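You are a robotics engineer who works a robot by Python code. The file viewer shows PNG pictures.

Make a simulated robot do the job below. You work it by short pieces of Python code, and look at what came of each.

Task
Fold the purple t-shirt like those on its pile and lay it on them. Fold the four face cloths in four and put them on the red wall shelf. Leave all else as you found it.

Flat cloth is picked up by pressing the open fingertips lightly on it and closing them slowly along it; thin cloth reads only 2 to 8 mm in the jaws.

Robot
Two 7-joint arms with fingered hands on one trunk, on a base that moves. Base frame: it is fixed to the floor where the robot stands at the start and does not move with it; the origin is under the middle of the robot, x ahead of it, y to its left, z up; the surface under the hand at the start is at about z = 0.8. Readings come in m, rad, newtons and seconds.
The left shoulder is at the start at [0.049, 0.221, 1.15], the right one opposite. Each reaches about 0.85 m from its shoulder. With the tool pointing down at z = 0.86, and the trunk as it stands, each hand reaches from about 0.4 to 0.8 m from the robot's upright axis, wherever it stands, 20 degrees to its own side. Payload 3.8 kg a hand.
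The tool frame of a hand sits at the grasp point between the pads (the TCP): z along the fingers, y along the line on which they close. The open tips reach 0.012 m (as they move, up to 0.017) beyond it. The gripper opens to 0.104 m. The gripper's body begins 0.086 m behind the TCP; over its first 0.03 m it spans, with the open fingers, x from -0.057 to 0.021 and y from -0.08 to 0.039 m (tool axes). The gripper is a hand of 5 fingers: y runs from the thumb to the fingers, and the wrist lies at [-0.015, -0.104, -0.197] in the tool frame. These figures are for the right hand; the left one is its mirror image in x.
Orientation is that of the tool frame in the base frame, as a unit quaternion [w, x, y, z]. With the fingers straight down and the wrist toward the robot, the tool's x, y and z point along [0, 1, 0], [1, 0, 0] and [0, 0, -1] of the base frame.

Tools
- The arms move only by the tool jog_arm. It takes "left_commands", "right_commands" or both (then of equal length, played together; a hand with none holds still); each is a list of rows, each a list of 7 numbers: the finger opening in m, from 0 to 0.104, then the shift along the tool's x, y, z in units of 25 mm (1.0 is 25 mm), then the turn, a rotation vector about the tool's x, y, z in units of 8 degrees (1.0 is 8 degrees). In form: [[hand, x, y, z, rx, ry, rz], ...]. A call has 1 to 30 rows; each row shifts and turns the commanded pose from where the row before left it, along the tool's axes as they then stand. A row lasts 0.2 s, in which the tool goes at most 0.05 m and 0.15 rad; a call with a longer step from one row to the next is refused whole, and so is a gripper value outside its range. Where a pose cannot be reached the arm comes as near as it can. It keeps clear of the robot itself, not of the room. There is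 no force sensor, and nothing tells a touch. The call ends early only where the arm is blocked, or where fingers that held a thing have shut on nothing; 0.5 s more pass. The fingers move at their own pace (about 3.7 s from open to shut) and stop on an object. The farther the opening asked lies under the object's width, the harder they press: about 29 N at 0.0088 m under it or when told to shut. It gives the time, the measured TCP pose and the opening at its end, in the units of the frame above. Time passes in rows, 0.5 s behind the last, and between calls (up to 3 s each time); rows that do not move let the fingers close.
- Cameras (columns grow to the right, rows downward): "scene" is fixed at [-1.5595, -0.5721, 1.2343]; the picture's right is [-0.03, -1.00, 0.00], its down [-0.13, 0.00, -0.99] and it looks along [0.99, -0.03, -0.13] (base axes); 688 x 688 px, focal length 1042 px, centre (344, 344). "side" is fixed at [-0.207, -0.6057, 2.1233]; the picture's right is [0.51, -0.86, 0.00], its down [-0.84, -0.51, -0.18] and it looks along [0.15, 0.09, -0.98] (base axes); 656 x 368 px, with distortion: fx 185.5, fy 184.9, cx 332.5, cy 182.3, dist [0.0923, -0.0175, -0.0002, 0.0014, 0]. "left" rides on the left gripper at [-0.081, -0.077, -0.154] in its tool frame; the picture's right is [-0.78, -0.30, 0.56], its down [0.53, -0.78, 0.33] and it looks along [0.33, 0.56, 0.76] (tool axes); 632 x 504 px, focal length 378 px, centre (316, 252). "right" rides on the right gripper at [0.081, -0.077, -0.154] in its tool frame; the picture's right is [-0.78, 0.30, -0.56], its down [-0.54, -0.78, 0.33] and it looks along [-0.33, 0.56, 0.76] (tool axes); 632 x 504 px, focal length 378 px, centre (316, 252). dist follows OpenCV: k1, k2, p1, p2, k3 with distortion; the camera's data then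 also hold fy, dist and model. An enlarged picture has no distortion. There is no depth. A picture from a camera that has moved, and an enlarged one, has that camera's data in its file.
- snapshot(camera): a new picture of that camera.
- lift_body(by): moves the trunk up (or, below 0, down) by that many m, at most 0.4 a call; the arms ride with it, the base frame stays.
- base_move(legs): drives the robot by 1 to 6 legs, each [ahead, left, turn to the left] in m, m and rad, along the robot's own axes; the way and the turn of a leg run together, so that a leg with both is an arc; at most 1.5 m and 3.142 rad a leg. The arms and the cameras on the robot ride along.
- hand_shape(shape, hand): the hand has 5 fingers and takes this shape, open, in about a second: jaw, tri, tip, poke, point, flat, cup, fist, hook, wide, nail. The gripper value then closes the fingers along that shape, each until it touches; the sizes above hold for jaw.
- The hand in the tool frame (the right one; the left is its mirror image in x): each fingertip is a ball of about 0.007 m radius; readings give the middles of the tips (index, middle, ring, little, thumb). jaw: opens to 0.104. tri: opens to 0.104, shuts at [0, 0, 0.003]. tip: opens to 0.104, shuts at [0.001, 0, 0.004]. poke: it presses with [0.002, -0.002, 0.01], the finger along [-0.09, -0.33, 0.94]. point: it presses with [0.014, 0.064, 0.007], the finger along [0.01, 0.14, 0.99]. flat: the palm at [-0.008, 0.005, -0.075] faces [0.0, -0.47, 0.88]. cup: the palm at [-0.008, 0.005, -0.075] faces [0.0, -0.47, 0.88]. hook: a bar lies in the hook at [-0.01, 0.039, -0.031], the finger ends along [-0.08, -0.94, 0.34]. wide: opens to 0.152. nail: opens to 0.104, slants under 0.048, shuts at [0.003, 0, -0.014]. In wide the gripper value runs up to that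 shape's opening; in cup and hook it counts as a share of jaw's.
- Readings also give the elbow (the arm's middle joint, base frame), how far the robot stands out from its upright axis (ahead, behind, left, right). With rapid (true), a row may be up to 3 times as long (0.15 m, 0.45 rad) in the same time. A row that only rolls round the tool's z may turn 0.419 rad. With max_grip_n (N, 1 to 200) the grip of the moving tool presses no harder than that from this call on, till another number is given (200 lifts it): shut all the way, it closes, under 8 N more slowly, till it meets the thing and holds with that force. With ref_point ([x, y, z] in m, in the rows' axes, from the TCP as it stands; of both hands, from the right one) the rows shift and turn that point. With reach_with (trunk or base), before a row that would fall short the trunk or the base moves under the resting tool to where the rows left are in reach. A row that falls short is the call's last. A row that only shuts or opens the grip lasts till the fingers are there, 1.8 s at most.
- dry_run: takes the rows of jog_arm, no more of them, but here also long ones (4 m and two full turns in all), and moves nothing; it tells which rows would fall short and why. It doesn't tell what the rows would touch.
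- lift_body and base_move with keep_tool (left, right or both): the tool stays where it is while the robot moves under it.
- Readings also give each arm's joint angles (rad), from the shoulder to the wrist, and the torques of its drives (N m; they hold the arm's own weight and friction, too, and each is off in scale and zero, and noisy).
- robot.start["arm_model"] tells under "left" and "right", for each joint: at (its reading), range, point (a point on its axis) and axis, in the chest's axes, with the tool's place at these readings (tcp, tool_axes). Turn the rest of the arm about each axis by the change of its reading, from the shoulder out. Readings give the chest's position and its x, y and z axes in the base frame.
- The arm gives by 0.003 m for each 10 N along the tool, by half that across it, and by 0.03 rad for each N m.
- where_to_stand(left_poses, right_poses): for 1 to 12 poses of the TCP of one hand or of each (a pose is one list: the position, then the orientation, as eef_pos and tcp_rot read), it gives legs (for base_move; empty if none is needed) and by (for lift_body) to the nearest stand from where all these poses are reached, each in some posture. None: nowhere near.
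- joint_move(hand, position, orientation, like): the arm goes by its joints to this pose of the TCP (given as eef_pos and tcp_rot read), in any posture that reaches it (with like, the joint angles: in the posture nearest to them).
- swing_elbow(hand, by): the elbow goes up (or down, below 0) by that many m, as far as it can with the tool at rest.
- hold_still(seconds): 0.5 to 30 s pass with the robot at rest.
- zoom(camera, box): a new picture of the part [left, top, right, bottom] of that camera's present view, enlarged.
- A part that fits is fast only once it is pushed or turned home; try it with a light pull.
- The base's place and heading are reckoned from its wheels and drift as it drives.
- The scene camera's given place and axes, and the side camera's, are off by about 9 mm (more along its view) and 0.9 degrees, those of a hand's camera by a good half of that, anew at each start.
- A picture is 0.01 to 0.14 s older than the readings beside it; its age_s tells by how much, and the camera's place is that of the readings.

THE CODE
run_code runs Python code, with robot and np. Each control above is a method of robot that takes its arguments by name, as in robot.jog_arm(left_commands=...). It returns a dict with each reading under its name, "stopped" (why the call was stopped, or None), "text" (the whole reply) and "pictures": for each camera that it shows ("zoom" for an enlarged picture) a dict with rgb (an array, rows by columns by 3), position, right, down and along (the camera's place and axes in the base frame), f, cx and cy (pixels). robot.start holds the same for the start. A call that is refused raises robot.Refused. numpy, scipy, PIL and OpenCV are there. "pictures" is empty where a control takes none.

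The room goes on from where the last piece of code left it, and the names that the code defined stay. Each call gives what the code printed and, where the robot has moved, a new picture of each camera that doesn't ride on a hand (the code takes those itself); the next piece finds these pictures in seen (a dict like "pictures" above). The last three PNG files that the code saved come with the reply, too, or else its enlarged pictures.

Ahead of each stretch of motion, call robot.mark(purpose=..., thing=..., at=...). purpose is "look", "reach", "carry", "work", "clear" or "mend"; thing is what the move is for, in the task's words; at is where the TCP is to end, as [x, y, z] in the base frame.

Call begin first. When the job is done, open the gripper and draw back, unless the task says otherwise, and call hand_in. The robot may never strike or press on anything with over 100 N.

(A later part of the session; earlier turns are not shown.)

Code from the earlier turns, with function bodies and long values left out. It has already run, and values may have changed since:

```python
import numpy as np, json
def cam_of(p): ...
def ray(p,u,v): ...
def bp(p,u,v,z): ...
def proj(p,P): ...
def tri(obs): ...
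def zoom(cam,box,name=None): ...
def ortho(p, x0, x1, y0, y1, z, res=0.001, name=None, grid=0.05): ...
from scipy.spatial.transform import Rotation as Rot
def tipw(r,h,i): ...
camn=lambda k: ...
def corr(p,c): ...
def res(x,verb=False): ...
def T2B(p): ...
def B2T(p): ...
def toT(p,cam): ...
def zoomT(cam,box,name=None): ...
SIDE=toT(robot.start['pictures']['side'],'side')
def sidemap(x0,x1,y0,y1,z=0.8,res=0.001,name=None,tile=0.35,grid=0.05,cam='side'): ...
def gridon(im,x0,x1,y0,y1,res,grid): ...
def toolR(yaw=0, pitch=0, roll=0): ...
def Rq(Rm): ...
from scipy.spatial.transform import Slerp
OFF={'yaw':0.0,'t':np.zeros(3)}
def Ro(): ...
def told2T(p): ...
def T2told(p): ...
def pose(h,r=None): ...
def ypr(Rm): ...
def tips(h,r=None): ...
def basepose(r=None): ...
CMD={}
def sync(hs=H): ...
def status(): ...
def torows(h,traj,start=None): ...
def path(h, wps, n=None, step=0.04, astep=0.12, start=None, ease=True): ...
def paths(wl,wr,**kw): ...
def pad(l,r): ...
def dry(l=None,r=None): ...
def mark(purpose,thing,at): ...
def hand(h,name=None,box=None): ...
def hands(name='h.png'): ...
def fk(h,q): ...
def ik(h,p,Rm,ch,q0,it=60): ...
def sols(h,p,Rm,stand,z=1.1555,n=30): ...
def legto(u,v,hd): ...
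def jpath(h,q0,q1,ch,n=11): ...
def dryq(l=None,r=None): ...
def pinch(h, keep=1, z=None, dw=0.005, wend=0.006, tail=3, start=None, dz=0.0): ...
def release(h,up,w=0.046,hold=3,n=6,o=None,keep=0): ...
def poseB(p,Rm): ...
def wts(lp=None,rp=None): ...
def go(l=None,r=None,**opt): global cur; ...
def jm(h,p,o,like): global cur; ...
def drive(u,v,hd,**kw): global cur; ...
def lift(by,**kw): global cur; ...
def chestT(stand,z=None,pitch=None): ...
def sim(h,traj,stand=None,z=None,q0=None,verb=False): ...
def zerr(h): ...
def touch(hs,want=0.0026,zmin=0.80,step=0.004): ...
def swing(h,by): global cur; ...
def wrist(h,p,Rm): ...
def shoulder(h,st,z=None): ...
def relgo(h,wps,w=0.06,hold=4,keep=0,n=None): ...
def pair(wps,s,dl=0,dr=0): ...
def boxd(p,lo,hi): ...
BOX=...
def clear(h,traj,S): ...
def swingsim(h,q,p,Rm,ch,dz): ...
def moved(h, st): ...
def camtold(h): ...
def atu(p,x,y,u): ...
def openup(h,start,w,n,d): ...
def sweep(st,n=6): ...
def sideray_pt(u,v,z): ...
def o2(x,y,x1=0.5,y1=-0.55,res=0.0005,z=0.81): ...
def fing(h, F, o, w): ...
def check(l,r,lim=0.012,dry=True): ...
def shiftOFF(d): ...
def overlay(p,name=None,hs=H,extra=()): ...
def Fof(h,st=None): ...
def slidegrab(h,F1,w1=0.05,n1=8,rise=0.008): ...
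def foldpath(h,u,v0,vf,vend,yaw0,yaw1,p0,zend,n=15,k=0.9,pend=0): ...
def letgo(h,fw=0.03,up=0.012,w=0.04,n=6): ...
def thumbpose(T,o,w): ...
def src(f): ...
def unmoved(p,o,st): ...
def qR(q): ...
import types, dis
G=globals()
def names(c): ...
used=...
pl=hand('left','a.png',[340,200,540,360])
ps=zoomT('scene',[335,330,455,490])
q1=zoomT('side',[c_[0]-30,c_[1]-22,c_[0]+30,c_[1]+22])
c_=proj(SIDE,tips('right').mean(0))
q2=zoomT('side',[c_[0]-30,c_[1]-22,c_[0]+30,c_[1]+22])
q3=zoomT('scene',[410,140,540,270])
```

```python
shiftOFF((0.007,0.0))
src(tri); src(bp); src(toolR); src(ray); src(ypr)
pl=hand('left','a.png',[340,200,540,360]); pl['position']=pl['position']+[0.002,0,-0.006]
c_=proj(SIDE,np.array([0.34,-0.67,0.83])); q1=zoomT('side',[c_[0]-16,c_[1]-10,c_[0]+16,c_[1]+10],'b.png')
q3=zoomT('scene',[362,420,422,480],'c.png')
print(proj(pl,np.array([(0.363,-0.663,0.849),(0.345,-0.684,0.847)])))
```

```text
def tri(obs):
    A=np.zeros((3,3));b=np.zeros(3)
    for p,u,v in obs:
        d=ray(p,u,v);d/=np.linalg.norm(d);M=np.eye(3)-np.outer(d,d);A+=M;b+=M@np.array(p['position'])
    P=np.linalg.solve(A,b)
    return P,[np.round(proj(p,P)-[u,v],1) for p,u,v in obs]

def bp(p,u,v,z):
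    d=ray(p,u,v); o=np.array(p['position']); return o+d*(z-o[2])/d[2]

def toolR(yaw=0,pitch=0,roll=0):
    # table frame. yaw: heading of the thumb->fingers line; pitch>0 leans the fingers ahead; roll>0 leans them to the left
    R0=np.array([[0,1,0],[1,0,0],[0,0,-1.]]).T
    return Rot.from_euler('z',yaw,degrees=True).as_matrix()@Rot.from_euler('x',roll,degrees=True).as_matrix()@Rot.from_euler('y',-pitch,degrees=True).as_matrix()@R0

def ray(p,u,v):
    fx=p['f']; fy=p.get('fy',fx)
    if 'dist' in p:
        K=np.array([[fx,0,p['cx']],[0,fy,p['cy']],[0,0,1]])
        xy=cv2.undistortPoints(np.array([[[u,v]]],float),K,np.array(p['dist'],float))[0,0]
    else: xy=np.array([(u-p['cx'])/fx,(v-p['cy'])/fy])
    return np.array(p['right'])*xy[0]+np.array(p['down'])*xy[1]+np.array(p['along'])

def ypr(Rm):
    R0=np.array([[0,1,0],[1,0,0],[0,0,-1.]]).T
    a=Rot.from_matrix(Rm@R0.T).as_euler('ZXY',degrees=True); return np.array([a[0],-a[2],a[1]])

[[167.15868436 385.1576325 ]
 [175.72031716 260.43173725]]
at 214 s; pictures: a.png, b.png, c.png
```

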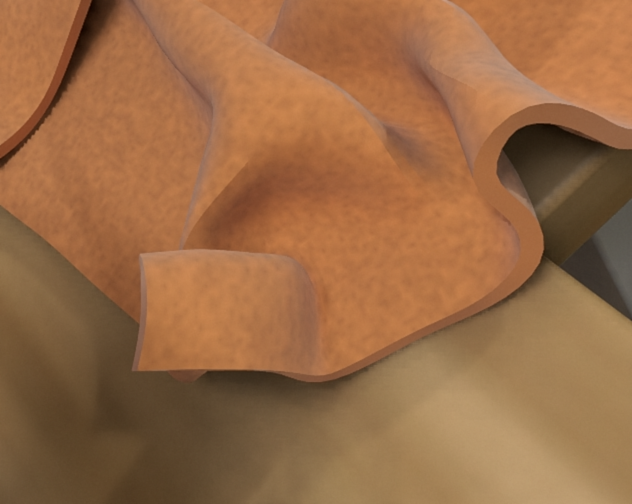

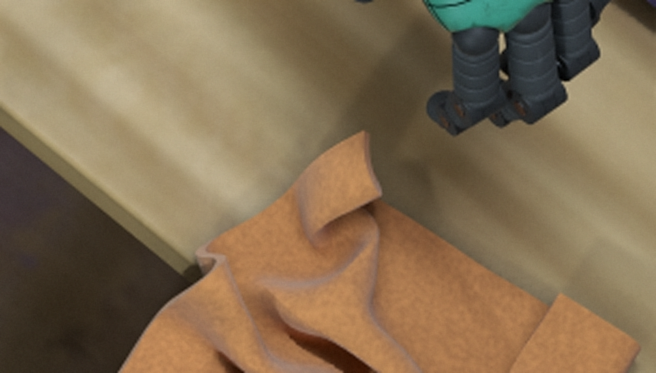

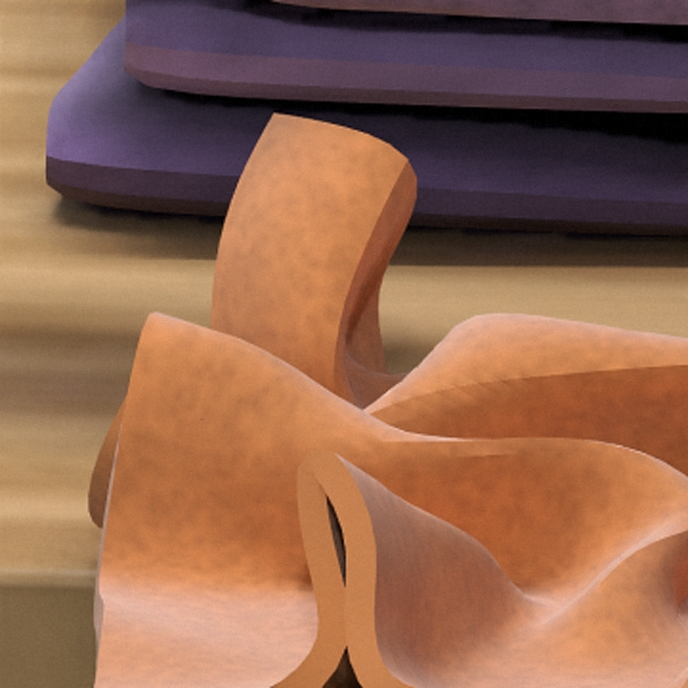

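```python
A_,r_=tri([(pl,138,370),(q1,365,130),(q3,275,113)]); print(A_,r_)
E_,r_=tri([(pl,143,255),(q1,381,195),(q3,408,160)]); print(E_,r_)
K_,r_=tri([(pl,295,258),(q1,314,232),(q3,335,350)]); print(K_,r_)
M_,r_=tri([(pl,270,372),(q1,300,182),(q3,213,300)]); print(M_,r_)
print(bp(pl,188,380,0.803),bp(pl,320,378,0.803),bp(pl,188,380,0.815))
n_=np.cross(E_-A_,(K_+M_)/2-(A_+E_)/2); n_/=np.linalg.norm(n_); print(n_)
print((E_-A_)/np.linalg.norm(E_-A_),(M_-A_)/np.linalg.norm(M_-A_))
```

```text
[ 0.36336215 -0.6642488   0.85146095] [array([18.5,  8.3]), array([4.7, 0.6]), array([  8.3, -12.4])]
[ 0.34730317 -0.68622829  0.84788011] [array([16.9,  5.1]), array([ 4.2, -0.8]), array([  9.4, -11.1])]
[ 0.32536838 -0.67629391  0.8225031 ] [array([17.3,  2.9]), array([ 6.4, -0.8]), array([ 4.3, -6.7])]
[ 0.34195734 -0.65769611  0.82553419] [array([37.3, -4.8]), array([12. , -8.9]), array([14.3, -4.1])]
[ 0.3655665  -0.68809298  0.803     ] [ 0.34273008 -0.66556158  0.803     ] [ 0.36389938 -0.68093135  0.815     ]
[ 0.64958178 -0.3660425  -0.66637557]
[-0.58490653 -0.80054619 -0.130423  ] [-0.6248944   0.19129995 -0.75690906]
at 214 s; pictures: none, as the robot has not moved
```

```python
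BOX['pile']=([0.49,-0.90,0.8],[0.87,-0.59,0.885]); BOX['white']=([-0.365,-1.025,1.127],[-0.195,-0.85,1.16])
oL=(-186,20,30); RL=toolR(*oL); GA=np.array([0.3475,-0.669,0.841+0.005])
print(RL.T.round(2))
oRr=(-80,42,0)
preR=fing('right',(0.203,-0.677,0.845),oRr,0.09)
wl=[((0.385,-0.645,0.915),(-145,14,15),0.04),(GA-RL[:,2]*0.04,oL,0.04)]
wr=[((0.035,-0.765,1.15),(-80,24,0),0.09),((0.12,-0.715,0.98),(-80,34,0),0.09),preR]
l,r=paths(wl,wr)
print(check(l,r), len(l))
l2=path('left',[(GA,oL,0.04)],start=l[-1]); print(check(l+l2,None))
```

```text
[[-0.09 -0.86  0.5 ]
 [-0.92  0.27  0.3 ]
 [-0.39 -0.43 -0.81]]
left e0.000 d0.35-0.47 {} elbow [ 0.57 -0.28  1.03] q [ 1.15  1.2  -1.03  1.62  2.41 -1.2  -2.01]
right e0.000 d0.32-0.46 {('orange', 'palm'): 0.033} elbow [-0.18 -0.48  0.88] q [ 0.92  0.33 -1.54  2.   -0.65 -1.63  1.49]
18 every row is in reach
True 18
left e0.000 d0.35-0.49 {('pile', 'palm'): 0.025, ('pile', 'cam'): 0.018, ('orange', 'palm'): 0.037} elbow [ 0.56 -0.3   1.01] q [ 1.09  1.1  -1.    1.55  2.34 -1.18 -2.03]
21 every row is in reach
True
at 214 s; pictures: scene, side
```

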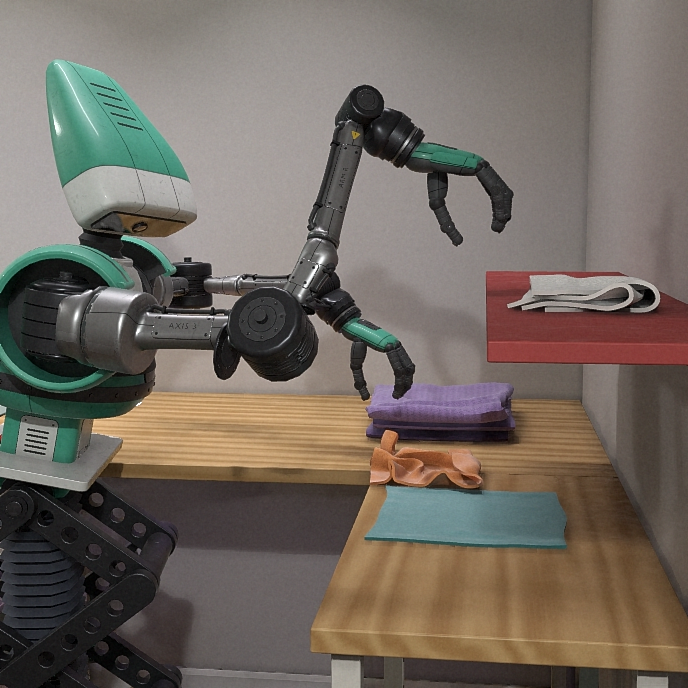

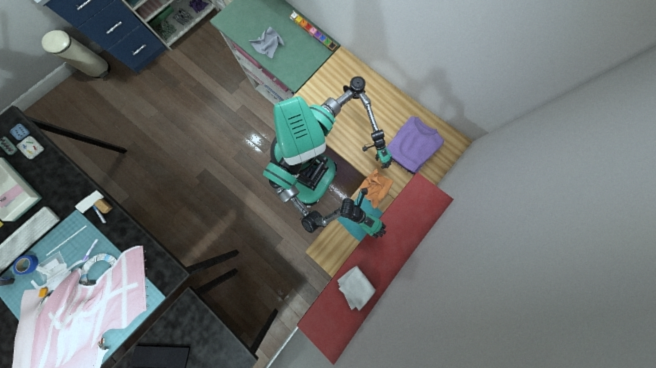

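```python
wr=[((0.04,-0.75,1.16),(-80,22,0),0.05),((0.125,-0.70,0.98),(-80,33,0),0.09),preR]
l,r=paths(wl,wr)
if check(l,r):
    mark('reach','orange face cloth',preR[0]); go(l,r); status()
    pl=hand('left'); overlay(pl,'a.png',hs=('left',),extra=[A_,E_,K_]); pr=hand('right'); overlay(pr,'b.png',hs=('right',),extra=[(0.181,-0.654,0.802),(0.203,-0.677,0.803)])
    q3=zoomT('scene',[320,370,450,500]); overlay(q3,'c.png')
```

```text
left e0.000 d0.35-0.47 {} elbow [ 0.57 -0.28  1.03] q [ 1.15  1.2  -1.03  1.62  2.41 -1.2  -2.01]
right e0.000 d0.32-0.46 {('orange', 'palm'): 0.033} elbow [-0.17 -0.52  0.92] q [ 1.14  0.32 -1.73  2.   -0.49 -1.73  1.65]
18 every row is in reach
t 218.2 stopped None base [  0.061  -0.185 -80.413] chest [ 0.066 -0.213  1.104]  travel [-0.18, 0.277]
left [ 0.3634 -0.6515  0.8781] [173.7  20.   29.9] w 0.0391 err [ 0.3  0.2 -0.5] elbow [ 0.57 -0.28  1.06] q [ 1.38  1.24 -1.32  1.62  2.52 -1.15 -2.08] tq [11.65, 3.29, 8.5, 0.23, 0.9, 0.05, -0.05]
right [ 0.1963 -0.6362  0.8127] [-80.1  41.9   0. ] w 0.0915 err [ 0.4  0.2 -0.3] elbow [-0.18 -0.49  0.89] q [ 0.94  0.33 -1.57  2.   -0.64 -1.65  1.5 ] tq [9.73, -2.87, 5.93, 4.58, -1.19, 0.07, -0.02]
at 218 s; pictures: scene, side, a.png, b.png, c.png
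```

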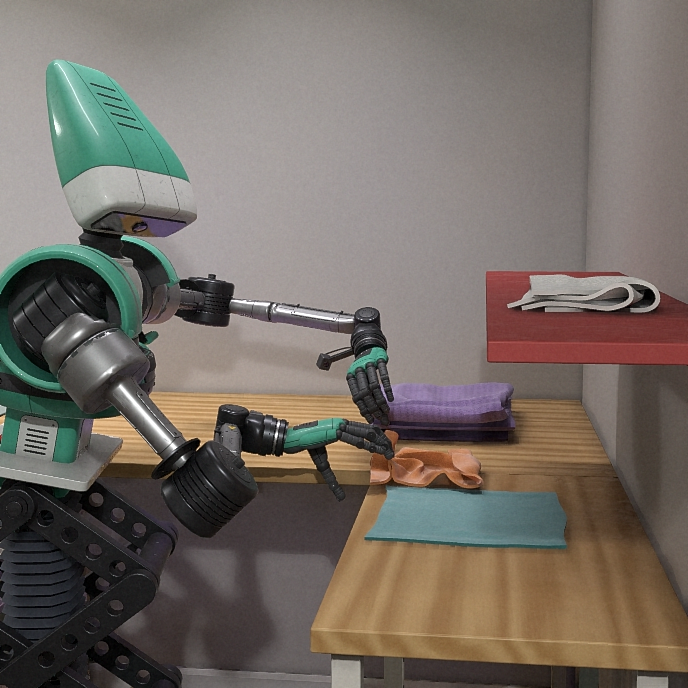

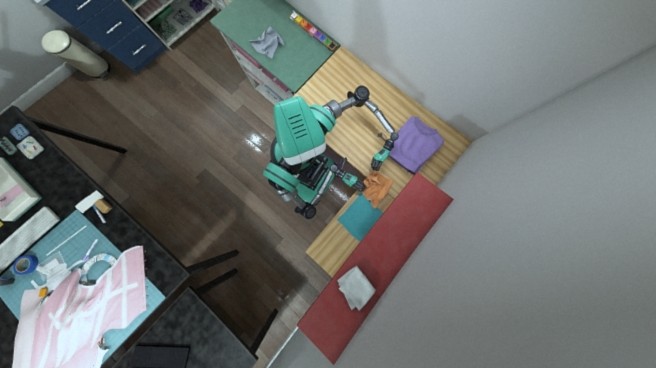

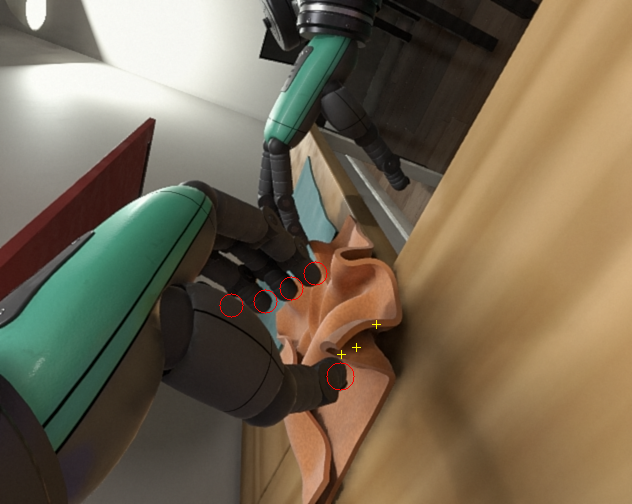

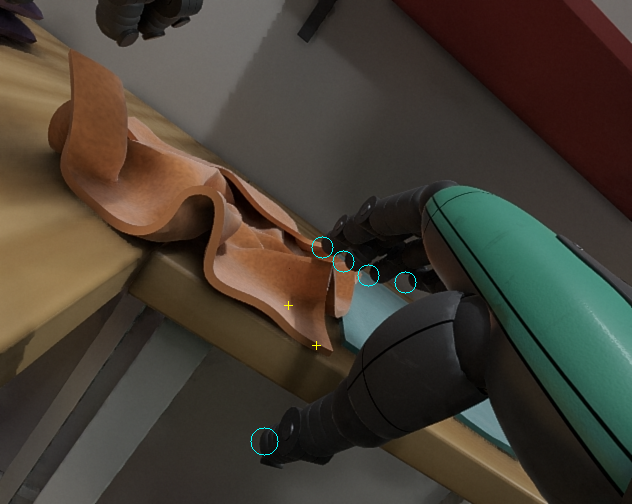

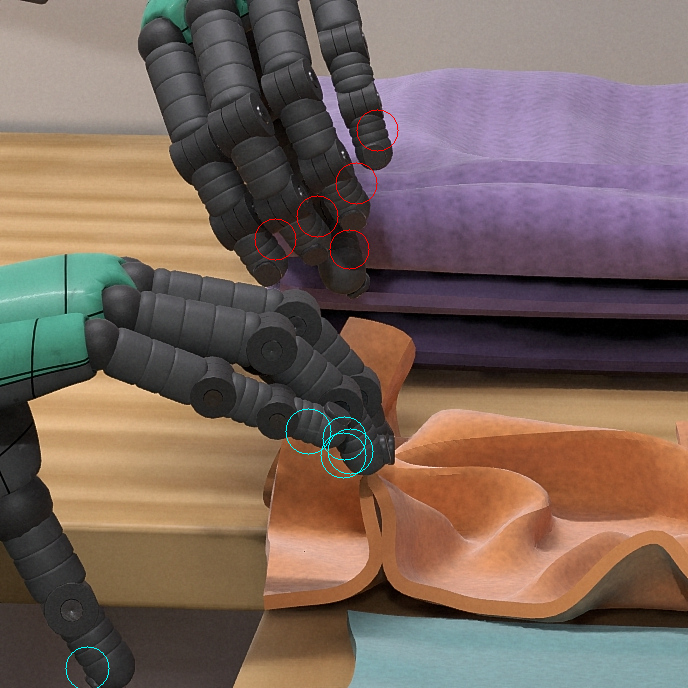

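```python
GA=np.array([0.3475,-0.669,0.8485])
wl=[(GA,oL,0.04)]
wr=[fing('right',(0.200,-0.662,0.83),oRr,0.09),fing('right',(0.200,-0.667,0.8085),oRr,0.09)]
l=path('left',wl,n=6); r=path('right',wr,n=6)
if check(l,r):
    mark('reach','orange face cloth',GA); go(l,r); touch(['right'],zmin=0.765,step=0.003,want=0.002); status(); print(Fof('right'))
    pl=hand('left'); overlay(pl,'a.png',hs=('left',)); pr=hand('right'); overlay(pr,'b.png',hs=('right',))
    q3=zoomT('scene',[320,390,440,510]); overlay(q3,'c.png')
```

```text
left e0.000 d0.47-0.48 {('pile', 'palm'): 0.027, ('pile', 'cam'): 0.02, ('orange', 'palm'): 0.04} elbow [ 0.56 -0.3   1.01] q [ 1.09  1.1  -1.    1.55  2.34 -1.18 -2.02]
right e0.000 d0.38-0.40 {('orange', 'palm'): 0.034, ('table', 'cam'): 0.033} elbow [-0.18 -0.47  0.87] q [ 0.87  0.33 -1.59  1.94 -0.72 -1.6   1.56]
6 every row is in reach
touch [('right', np.float64(0.7724), np.float64(1.9))]
t 221.1 stopped None base [  0.061  -0.185 -80.413] chest [ 0.066 -0.212  1.104]  travel [-0.18, 0.277]
left [ 0.3478 -0.6686  0.8485] [173.7  20.   29.9] w 0.0391 err [0.3 0.4 0. ] elbow [ 0.57 -0.3   1.04] q [ 1.34  1.16 -1.33  1.56  2.5  -1.11 -2.1 ] tq [11.66, 3.32, 8.23, 1.04, 0.97, 0.07, -0.01]
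right [ 0.1935 -0.6264  0.7724] [-80.1  42.2   0. ] w 0.0918 err [0.7 0.1 1.9] elbow [-0.18 -0.48  0.88] q [ 0.9   0.33 -1.63  1.93 -0.7  -1.62  1.6 ] tq [7.79, -2.8, 4.7, 3.86, -0.56, -0.02, -0.02]
[ 0.2    -0.667   0.8025]
at 221 s; pictures: scene, side, a.png, b.png, c.png
```

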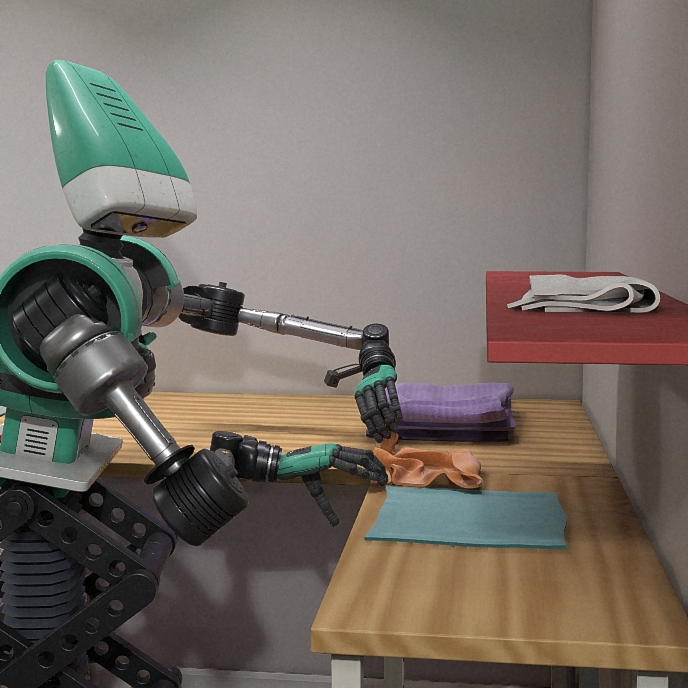

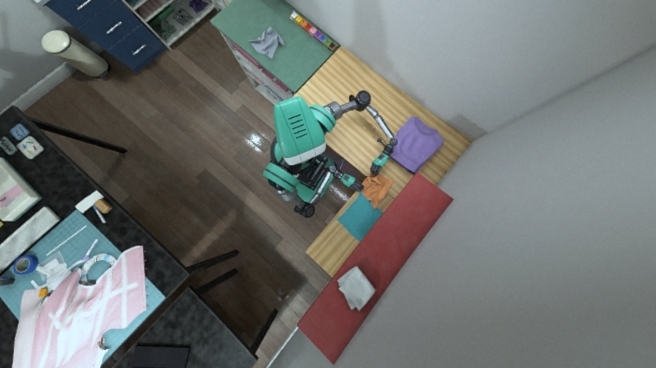

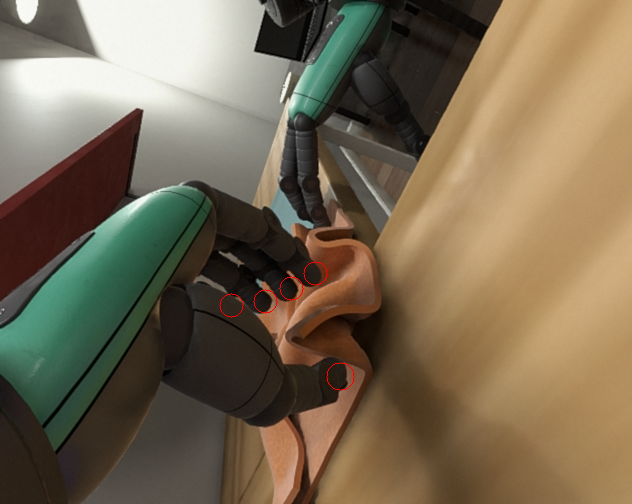

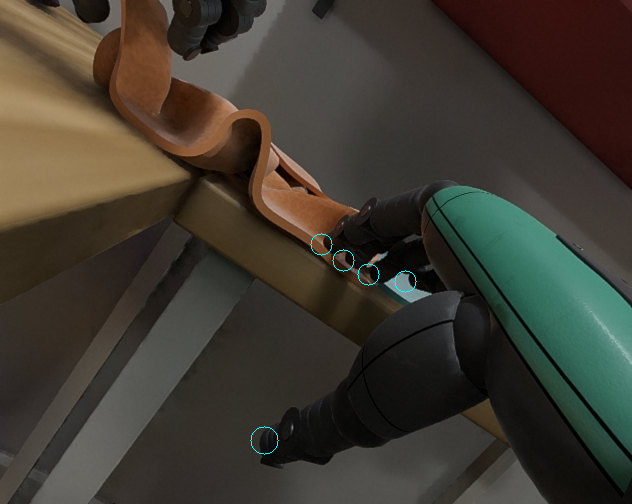

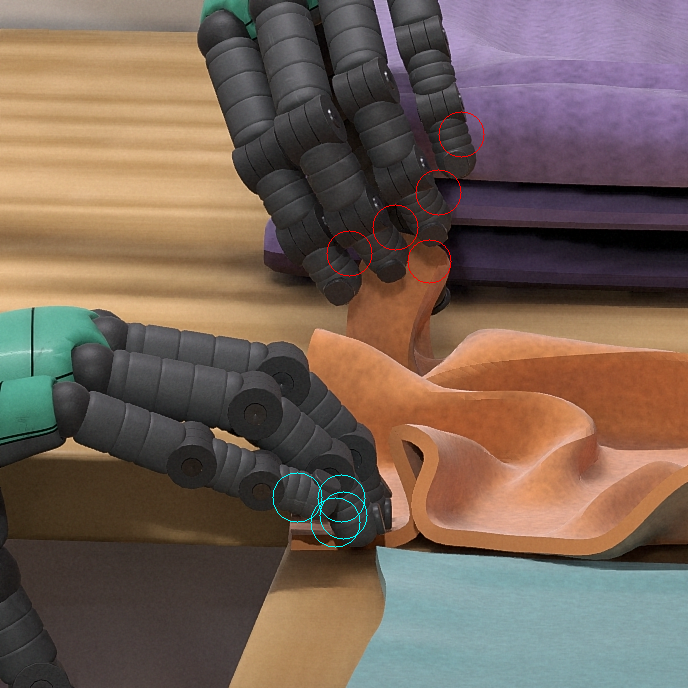

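```python
def edgegrab(h,F1,n1=4,rise=0.007,fw=0.0):
    F0=Fof(h); Rm=CMD[h][1]; w0=CMD[h][2]; F1=np.array([F1[0],F1[1],F0[2]]); out=[]
    P=lambda F,w:F-Rm@np.array([0.0,0.007+w/2,0.0038])
    for i in range(1,n1+1):
        s=i/n1; s2=0.5*s+0.25*(1-np.cos(np.pi*s)); out.append((P(F0+(F1-F0)*s2,w0),Rm,w0))
    F2=F1+[0,0,rise]; out+=[(P(F2,w0),Rm,w0)]*2
    n2=int(np.ceil((w0-0.004)/0.0052))
    for i in range(1,n2+1):
        w=w0+(0.004-w0)*i/n2; up=0.005*np.clip((0.03-w)/0.026,0,1)
        out.append((P(F2+[0,0,up],w),Rm,w if w>=0.013 else 0.0))
    return out+[out[-1]]*2
r=edgegrab('right',(0.200,-0.649),n1=4,rise=0.007)
G2=GA+[0,0.003,0]
l=[(GA+[0,0.0015,0],RL,0.04),(G2,RL,0.04)]+[(G2,RL,max(w,0) if w>=0.013 else 0.0) for w in np.arange(0.035,0.0,-0.005)]
l=l+[l[-1]]*(len(r)-len(l))
if check(l,r):
    mark('reach','orange face cloth',r[-1][0]); go(l,r); status()
    pl=hand('left','a.png'); pr=hand('right','b.png'); q3=zoomT('scene',[320,390,440,510],'c.png')
```

```text
left e0.000 d0.48-0.48 {('orange', 'palm'): 0.04, ('pile', 'palm'): 0.027, ('pile', 'cam'): 0.021} elbow [ 0.56 -0.3   1.01] q [ 1.04  1.1  -0.94  1.56  2.32 -1.19 -2.01]
right e0.000 d0.39-0.40 {('table', 'cam'): 0.029, ('orange', 'palm'): 0.029} elbow [-0.18 -0.47  0.87] q [ 0.84  0.32 -1.47  1.98 -0.7  -1.57  1.44]
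25 every row is in reach
t 227.3 stopped None base [  0.061  -0.185 -80.413] chest [ 0.066 -0.213  1.104]  travel [-0.18, 0.277]
left [ 0.3477 -0.6658  0.8483] [173.7  20.   29.9] w 0.0 err [ 0.2  0.2 -0.2] elbow [ 0.57 -0.3   1.04] q [ 1.33  1.17 -1.33  1.58  2.5  -1.11 -2.1 ] tq [11.95, 3.52, 8.0, 0.82, 0.96, 0.06, -0.05]
right [ 0.1989 -0.6398  0.8113] [-80.2  41.9   0.1] w 0.0059 err [ 0.5  0.1 -0. ] elbow [-0.18 -0.49  0.88] q [ 0.94  0.32 -1.56  1.99 -0.64 -1.64  1.51] tq [9.69, -2.92, 6.03, 4.6, -1.11, 0.08, -0.04]
at 228 s; pictures: scene, side, a.png, b.png, c.png
```

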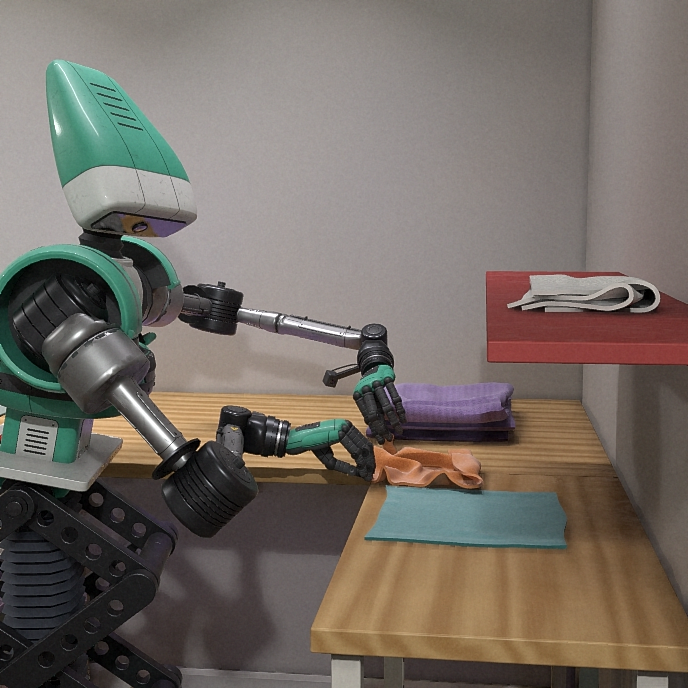

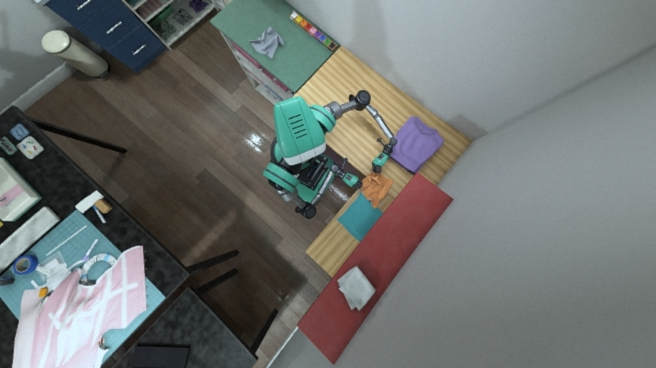

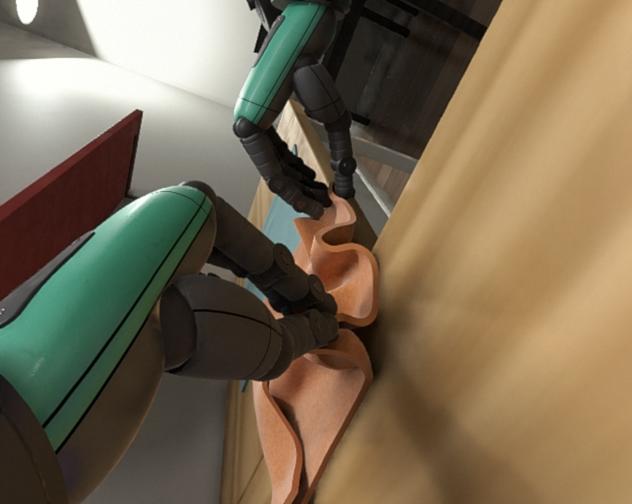

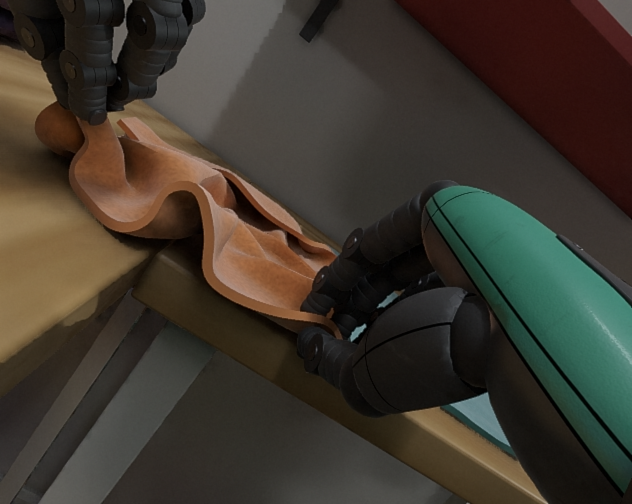

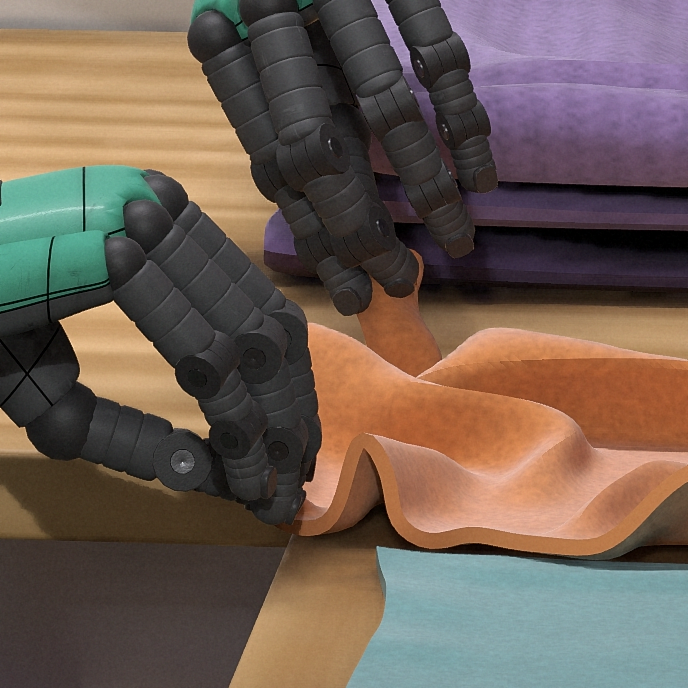

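```python
pl=hand('left','a.png',[260,160,420,400]); pr=hand('right','b.png',[240,240,400,380]); pr=hand('right','c.png',[20,40,180,200])
```

```text
at 228 s; pictures: a.png, b.png, c.png
```

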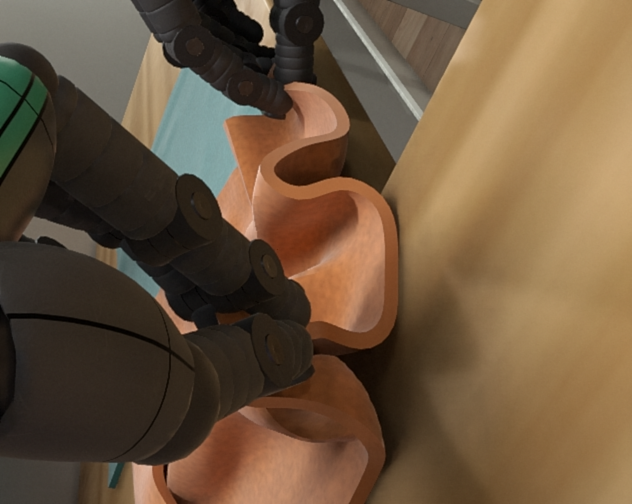

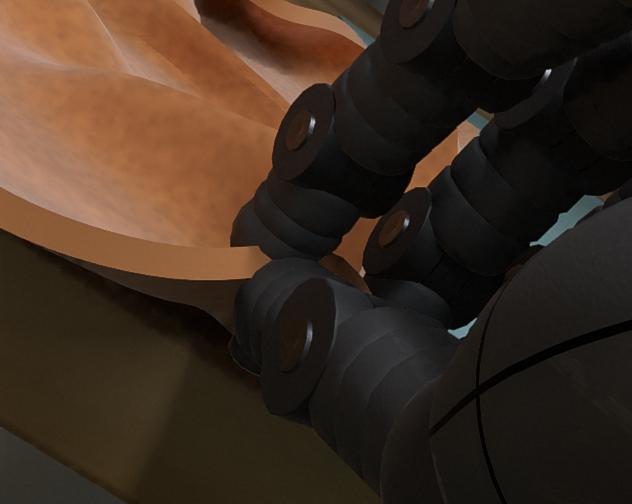

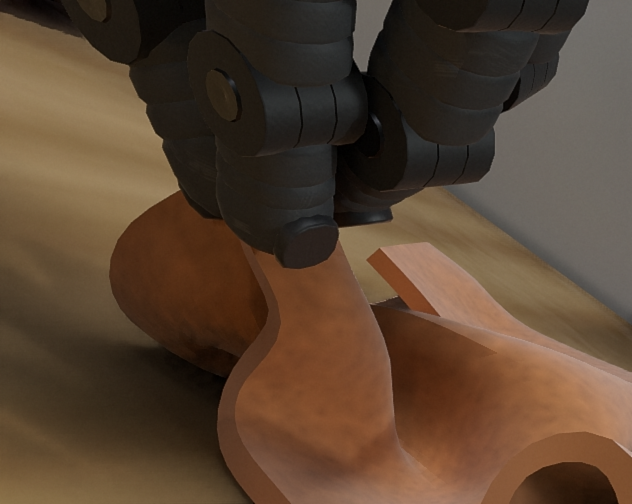

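```python
BOX.pop('orange',None)
def hr(h,psi,pitch,th): return toolR(psi,pitch,0)@Rot.from_euler('y',-th if h=='left' else th,degrees=True).as_matrix()
def pair2(wps,s,thl,thr,dz=(0.006,0.0)):
    wl=[];wr=[]
    for w in wps:
        c,psi,pit=w[:3]; a=np.radians(psi); e=np.array([-np.sin(a),np.cos(a),0]); ss=w[3] if len(w)>3 and w[3] else s
        wl.append((np.array(c)+e*ss/2+[0,0,dz[0]],hr('left',psi,pit,thl),None)); wr.append((np.array(c)-e*ss/2+[0,0,dz[1]],hr('right',psi,pit,thr),None))
    return wl,wr
wl,wr=pair2([((0.24,-0.665,0.985),-84,28,0.208),((0.215,-0.685,1.08),-80,15,0.218)],0.218,35,12)
Rmid=Slerp([0,1],Rot.from_matrix(np.array([CMD['left'][1],wl[0][1]])))(0.45).as_matrix()
wl=[((0.35,-0.658,0.905),Rmid,None)]+wl; wr=[((0.172,-0.645,0.885),hr('right',-83,38,6),None)]+wr
l,r=paths(wl,wr,step=0.03)
print([round(float(np.linalg.norm(a[0]-b[0])),3) for a,b in zip(l,r)])
if check(l,r):
    mark('work','orange face cloth',r[-1][0]); go(l,r); status()
    pl=hand('left','a.png'); pr=hand('right','b.png'); q3=zoomT('scene',[290,230,520,520],'c.png')
```

```text
[0.158, 0.16, 0.162, 0.165, 0.168, 0.172, 0.176, 0.181, 0.185, 0.19, 0.195, 0.201, 0.206, 0.211, 0.216, 0.22, 0.224, 0.227, 0.228, 0.227, 0.225, 0.222, 0.22, 0.218]
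left e0.000 d0.31-0.48 {('pile', 'palm'): 0.028, ('pile', 'cam'): 0.027} elbow [ 0.58 -0.22  1.16] q [-0.22  1.79  0.71  2.18  1.59 -0.64  1.03]
right e0.000 d0.30-0.38 {} elbow [-0.22 -0.56  1.02] q [ 1.39  0.47 -0.72  2.11  0.68 -1.8   1.07]
24 every row is in reach
t 233.6 stopped None base [  0.061  -0.185 -80.413] chest [ 0.066 -0.213  1.104]  travel [-0.18, 0.277]
left [ 0.3222 -0.6652  1.0866] [-90.3  17.9 -33.6] w 0.0 err [-0.1  0.9  0.6] elbow [ 0.58 -0.26  1.06] q [ 1.08  1.28 -0.45  2.19  1.38 -1.    0.99] tq [9.07, 5.54, 7.25, -0.68, -0.32, 1.09, 0.01]
right [ 0.1081 -0.7034  1.0807] [-76.9  15.5  11.7] w 0.0 err [0.4 0.6 0.7] elbow [-0.2  -0.56  1.  ] q [ 1.32  0.41 -0.65  2.13  0.61 -1.86  1.02] tq [13.43, -0.6, 5.75, 0.79, -0.69, 0.79, -0.02]
at 234 s; pictures: scene, side, a.png, b.png, c.png
```

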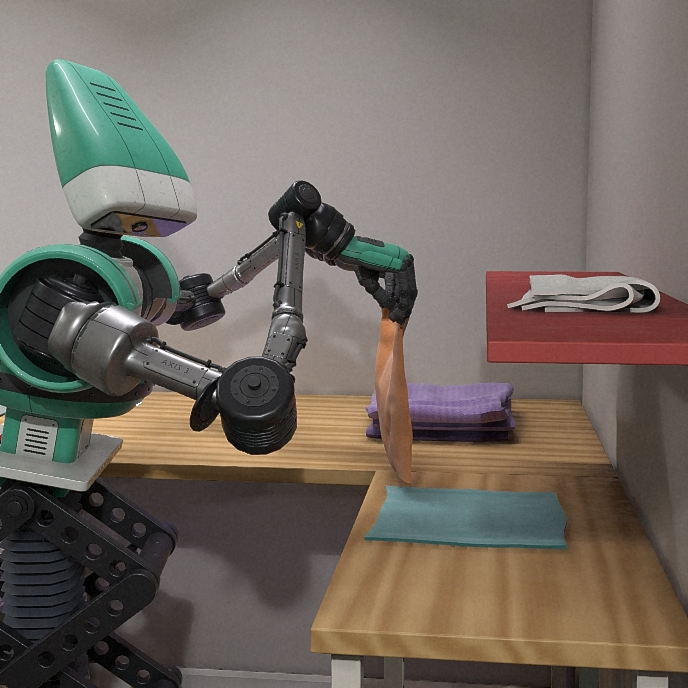

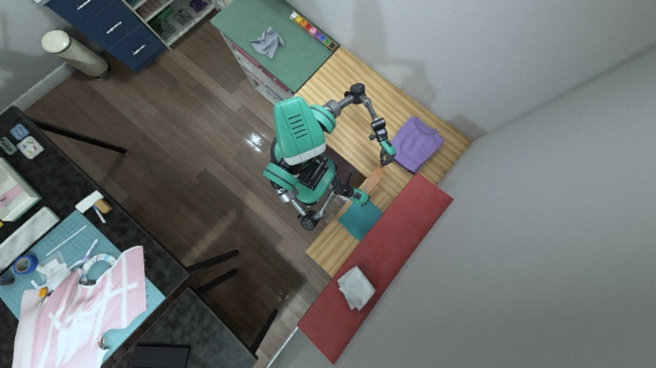

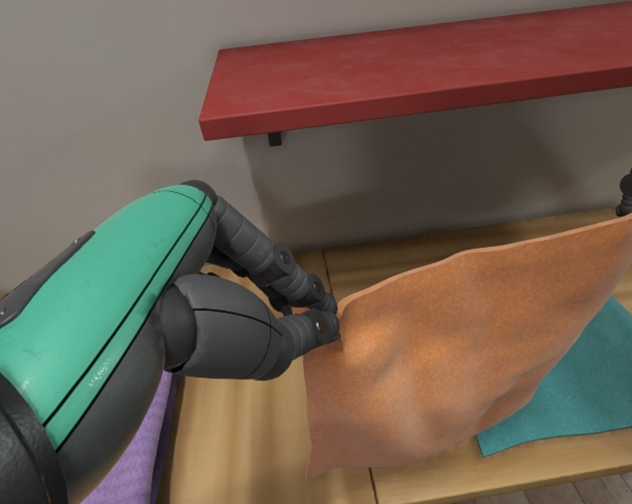

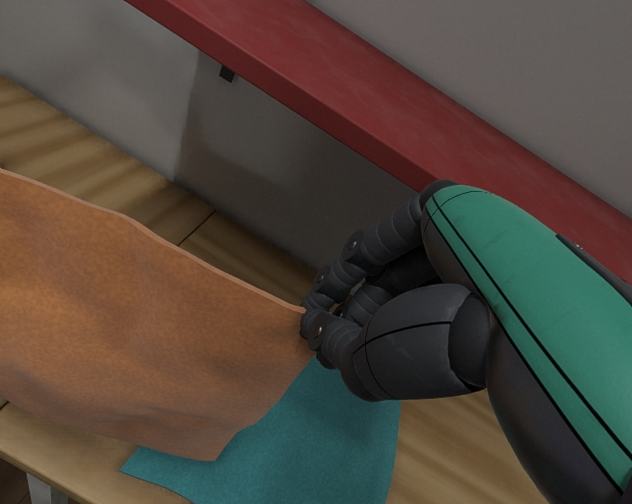

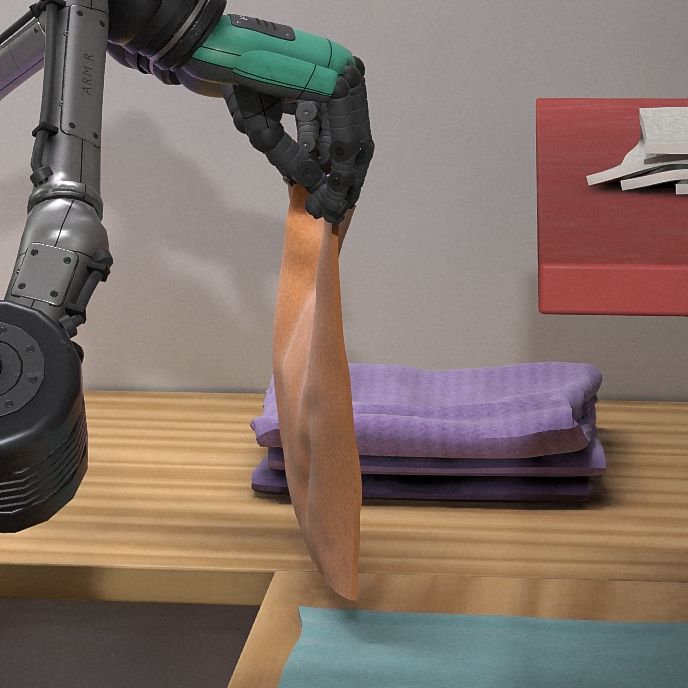

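```python
ST=np.array([-0.275,-0.165,-90.])
uc=-0.252
def simrep(h,tr,st,q0=None):
    S_=sim(h,tr,st,q0=q0); print(h,'e%.3f d%.2f-%.2f'%(S_['e'],S_['dmin'],S_['dmax']),clear(h,tr,S_),'elbow',S_['PT'][-1,3].round(2),'q',S_['Q'][-1].round(2),'qmin',S_['Q'].min(0).round(1),'qmax',S_['Q'].max(0).round(1)); return S_['Q'][-1]
wl,wr=pair2([((uc+0.01,-0.632,1.05),-90,3),((uc,-0.635,0.975),-90,3),((uc,-0.75,0.915),-90,12),((uc,-0.88,0.872),-90,18),((uc,-0.80,0.908),-90,30),((uc,-0.72,0.875),-90,42),((uc,-0.688,0.825),-90,50)],0.222,35,12)
ml,mr=moved('left',ST),moved('right',ST); print(ml[0],mr[0])
tl=path('left',wl,start=ml); trr=path('right',wr,start=mr)
ql_=simrep('left',tl,ST); qr_=simrep('right',trr,ST)
g=fing('right',(-0.355,-0.745,0.812),(0,42,0),0.09); g2=fing('right',(-0.39,-0.745,0.82),(0,42,0),0.0)
t2=path('right',[((-0.40,-0.64,0.87),(-60,42,0),0.09),(g[0]+[0,0,0.04],g[1],0.09),g,g2],start=trr[-1]); qr2=simrep('right',t2,ST,qr_)
t3=path('right',[((-0.36,-0.745,0.95),(-10,30,0),None),((-0.40,-0.745,1.12),(-45,20,0),None),((-0.475,-0.78,1.35),(-90,25,0),None),((-0.475,-0.89,1.35),(-90,35,0),None),((-0.475,-1.0,1.26),(-90,50,0),None),((-0.475,-0.88,1.16),(-90,55,0),None)],start=t2[-1]); simrep('right',t3,ST,qr2)
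print(sweep(ST))
```

```text
[-0.09749734 -0.68291953  1.086     ] [-0.31549169 -0.68448992  1.08      ]
left e0.000 d0.30-0.51 {('wing', 'palm'): 0.028} elbow [ 0.12 -0.2   0.86] q [-0.03  0.66 -0.24  2.06 -0.02  0.    0.96] qmin [-0.   0.7 -0.8  1.4 -0.  -1.2  0.6] qmax [ 1.1  1.3 -0.2  2.3  1.4  0.   1.2]
right e0.000 d0.31-0.50 {} elbow [-0.71 -0.34  0.93] q [ 0.77  0.93 -1.31  2.16 -0.83 -1.04  1.84] qmin [ 0.8  0.6 -1.3  1.5 -0.8 -1.7  1. ] qmax [ 1.6  0.9 -0.8  2.3  1.1 -0.9  1.8]
right e0.000 d0.28-0.59 {('wing', 'palm'): 0.039} elbow [-0.63 -0.43  0.94] q [ 1.03  0.56 -0.73  0.95 -0.89  1.41  1.52] qmin [ 0.5  0.5 -1.3  0.8 -1.  -1.   1.4] qmax [ 1.   1.4 -0.6  2.4 -0.6  1.4  2.1]
right e0.330 d0.44-0.59 {} elbow [-0.71 -0.42  1.16] q [ 2.14  0.93 -1.77  1.77  0.24 -0.83  1.53] qmin [ 1.   0.1 -2.5  0.8 -1.5 -0.8  1. ] qmax [ 2.9  1.  -0.7  1.8  1.3  1.3  3. ]
{}
at 234 s; pictures: none, as the robot has not moved
```

```python
def fingR(F,Rm,w): return (np.array(F,float)-Rm@np.array([0.0,0.007+w/2,0.0038]),Rm,w)
for th in (0,-15,-25):
    Rg=hr('right',0,42,th)
    g=fingR((-0.355,-0.745,0.812),Rg,0.09); g2=fingR((-0.39,-0.745,0.82),Rg,0.0)
    t2=path('right',[((-0.365,-0.655,0.85),hr('right',-85,35,10),0.03),((-0.385,-0.70,0.885),(-45,10,0),0.06),((-0.39,-0.74,0.87),hr('right',-5,20,th*0.7),0.09),(g[0]+[0,0,0.02],g[1],0.09),g,g2],start=trr[-1]); print(th,len(t2)); qr2=simrep('right',t2,ST,qr_)
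    t3=path('right',[((-0.35,-0.745,0.93),hr('right',-5,20,th),None),((-0.38,-0.745,1.12),hr('right',-45,12,th),None),((-0.475,-0.78,1.35),hr('right',-90,25,th),None),((-0.475,-0.89,1.35),hr('right',-90,35,th),None),((-0.475,-1.0,1.26),hr('right',-90,50,th),None),((-0.475,-0.88,1.16),hr('right',-90,55,th),None)],start=t2[-1]); simrep('right',t3,ST,qr2)
```

```text
0 26
right e0.000 d0.28-0.59 {('wing', 'palm'): 0.039} elbow [-0.63 -0.43  0.94] q [ 1.03  0.56 -0.72  0.95  2.24 -1.41 -1.61] qmin [ 0.8  0.5 -1.4  0.8 -0.7 -1.4 -1.7] qmax [ 1.5  1.2 -0.7  2.4  2.3 -0.7  1.8]
right e0.000 d0.44-0.60 {('shelf', 'palm'): 0.037} elbow [-0.71 -0.43  1.08] q [ 1.63  0.89 -1.14  1.77  0.21 -0.89  1.16] qmin [ 1.   0.4 -1.2  0.7  0.2 -1.6 -1.5] qmax [ 2.3  0.9 -0.7  1.8  2.2 -0.7  1.2]
-15 26
right e0.000 d0.28-0.55 {('wing', 'palm'): 0.039} elbow [-0.67 -0.38  0.92] q [ 0.81  0.68 -0.61  1.29  2.23 -1.11 -1.69] qmin [ 0.8  0.6 -1.4  1.2 -0.7 -1.1 -1.8] qmax [ 1.5  1.2 -0.6  2.4  2.3 -0.7  1.8]
right e0.000 d0.43-0.60 {} elbow [-0.68 -0.46  1.1 ] q [ 1.74  0.78 -1.28  1.75  0.09 -1.18  1.15] qmin [ 0.8  0.3 -1.3  0.7  0.1 -1.7 -1.6] qmax [ 2.3  0.8 -0.6  1.8  2.2 -0.8  1.2]
-25 26
right e0.000 d0.28-0.52 {('wing', 'palm'): 0.035} elbow [-0.68 -0.35  0.9 ] q [ 0.66  0.72 -0.52  1.46  2.21 -0.93 -1.77] qmin [ 0.6  0.7 -1.4  1.4 -0.7 -1.1 -1.9] qmax [ 1.5  1.2 -0.5  2.4  2.3 -0.7  1.8]
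right e0.000 d0.40-0.61 {('white', 'cam'): 0.022} elbow [-0.66 -0.47  1.1 ] q [ 1.77  0.69 -1.33  1.69  0.   -1.34  1.1 ] qmin [ 0.7  0.1 -1.3  0.6  0.  -1.8 -1.7] qmax [ 2.3  0.9 -0.6  1.9  2.1 -0.8  1.1]
at 234 s; pictures: none, as the robot has not moved
```

```python
ST=np.array([-0.278,-0.168,-90.])
mark('carry','orange face cloth',moved('right',ST)[0]); drive(*ST); status()
c_=proj(SIDE,(tips('left').mean(0)+tips('right').mean(0))/2); q1=zoomT('side',[c_[0]-50,c_[1]-35,c_[0]+50,c_[1]+35]); overlay(q1,'a.png')
q3=zoomT('scene',[290,250,520,620]); overlay(q3,'c.png'); pr=hand('right'); overlay(pr,'b.png',extra=[(-0.392,-0.654,0.797),(-0.096,-0.678,0.802),(-0.098,-0.942,0.802),(-0.577,-0.835,1.127)])
```

```text
t 236.7 stopped None base [ -0.283  -0.168 -89.58 ] chest [-0.282 -0.197  1.104]  travel [-0.18, 0.277]
left [-0.0991 -0.6833  1.0857] [-99.3  18.2 -33.8] w 0.0 err [0. 0. 0.] elbow [ 0.21 -0.32  1.06] q [ 1.08  1.28 -0.45  2.19  1.38 -1.    0.99] tq [8.9, 5.62, 7.56, -0.33, -0.17, 1.12, -0.08]
right [-0.3168 -0.6875  1.0802] [-85.9  15.4  11.7] w 0.0 err [0. 0. 0.] elbow [-0.6 -0.5  1. ] q [ 1.32  0.41 -0.66  2.12  0.61 -1.86  1.02] tq [14.1, -0.31, 5.95, 0.66, -0.71, 0.6, -0.06]
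at 237 s; pictures: scene, side, a.png, c.png, b.png
```

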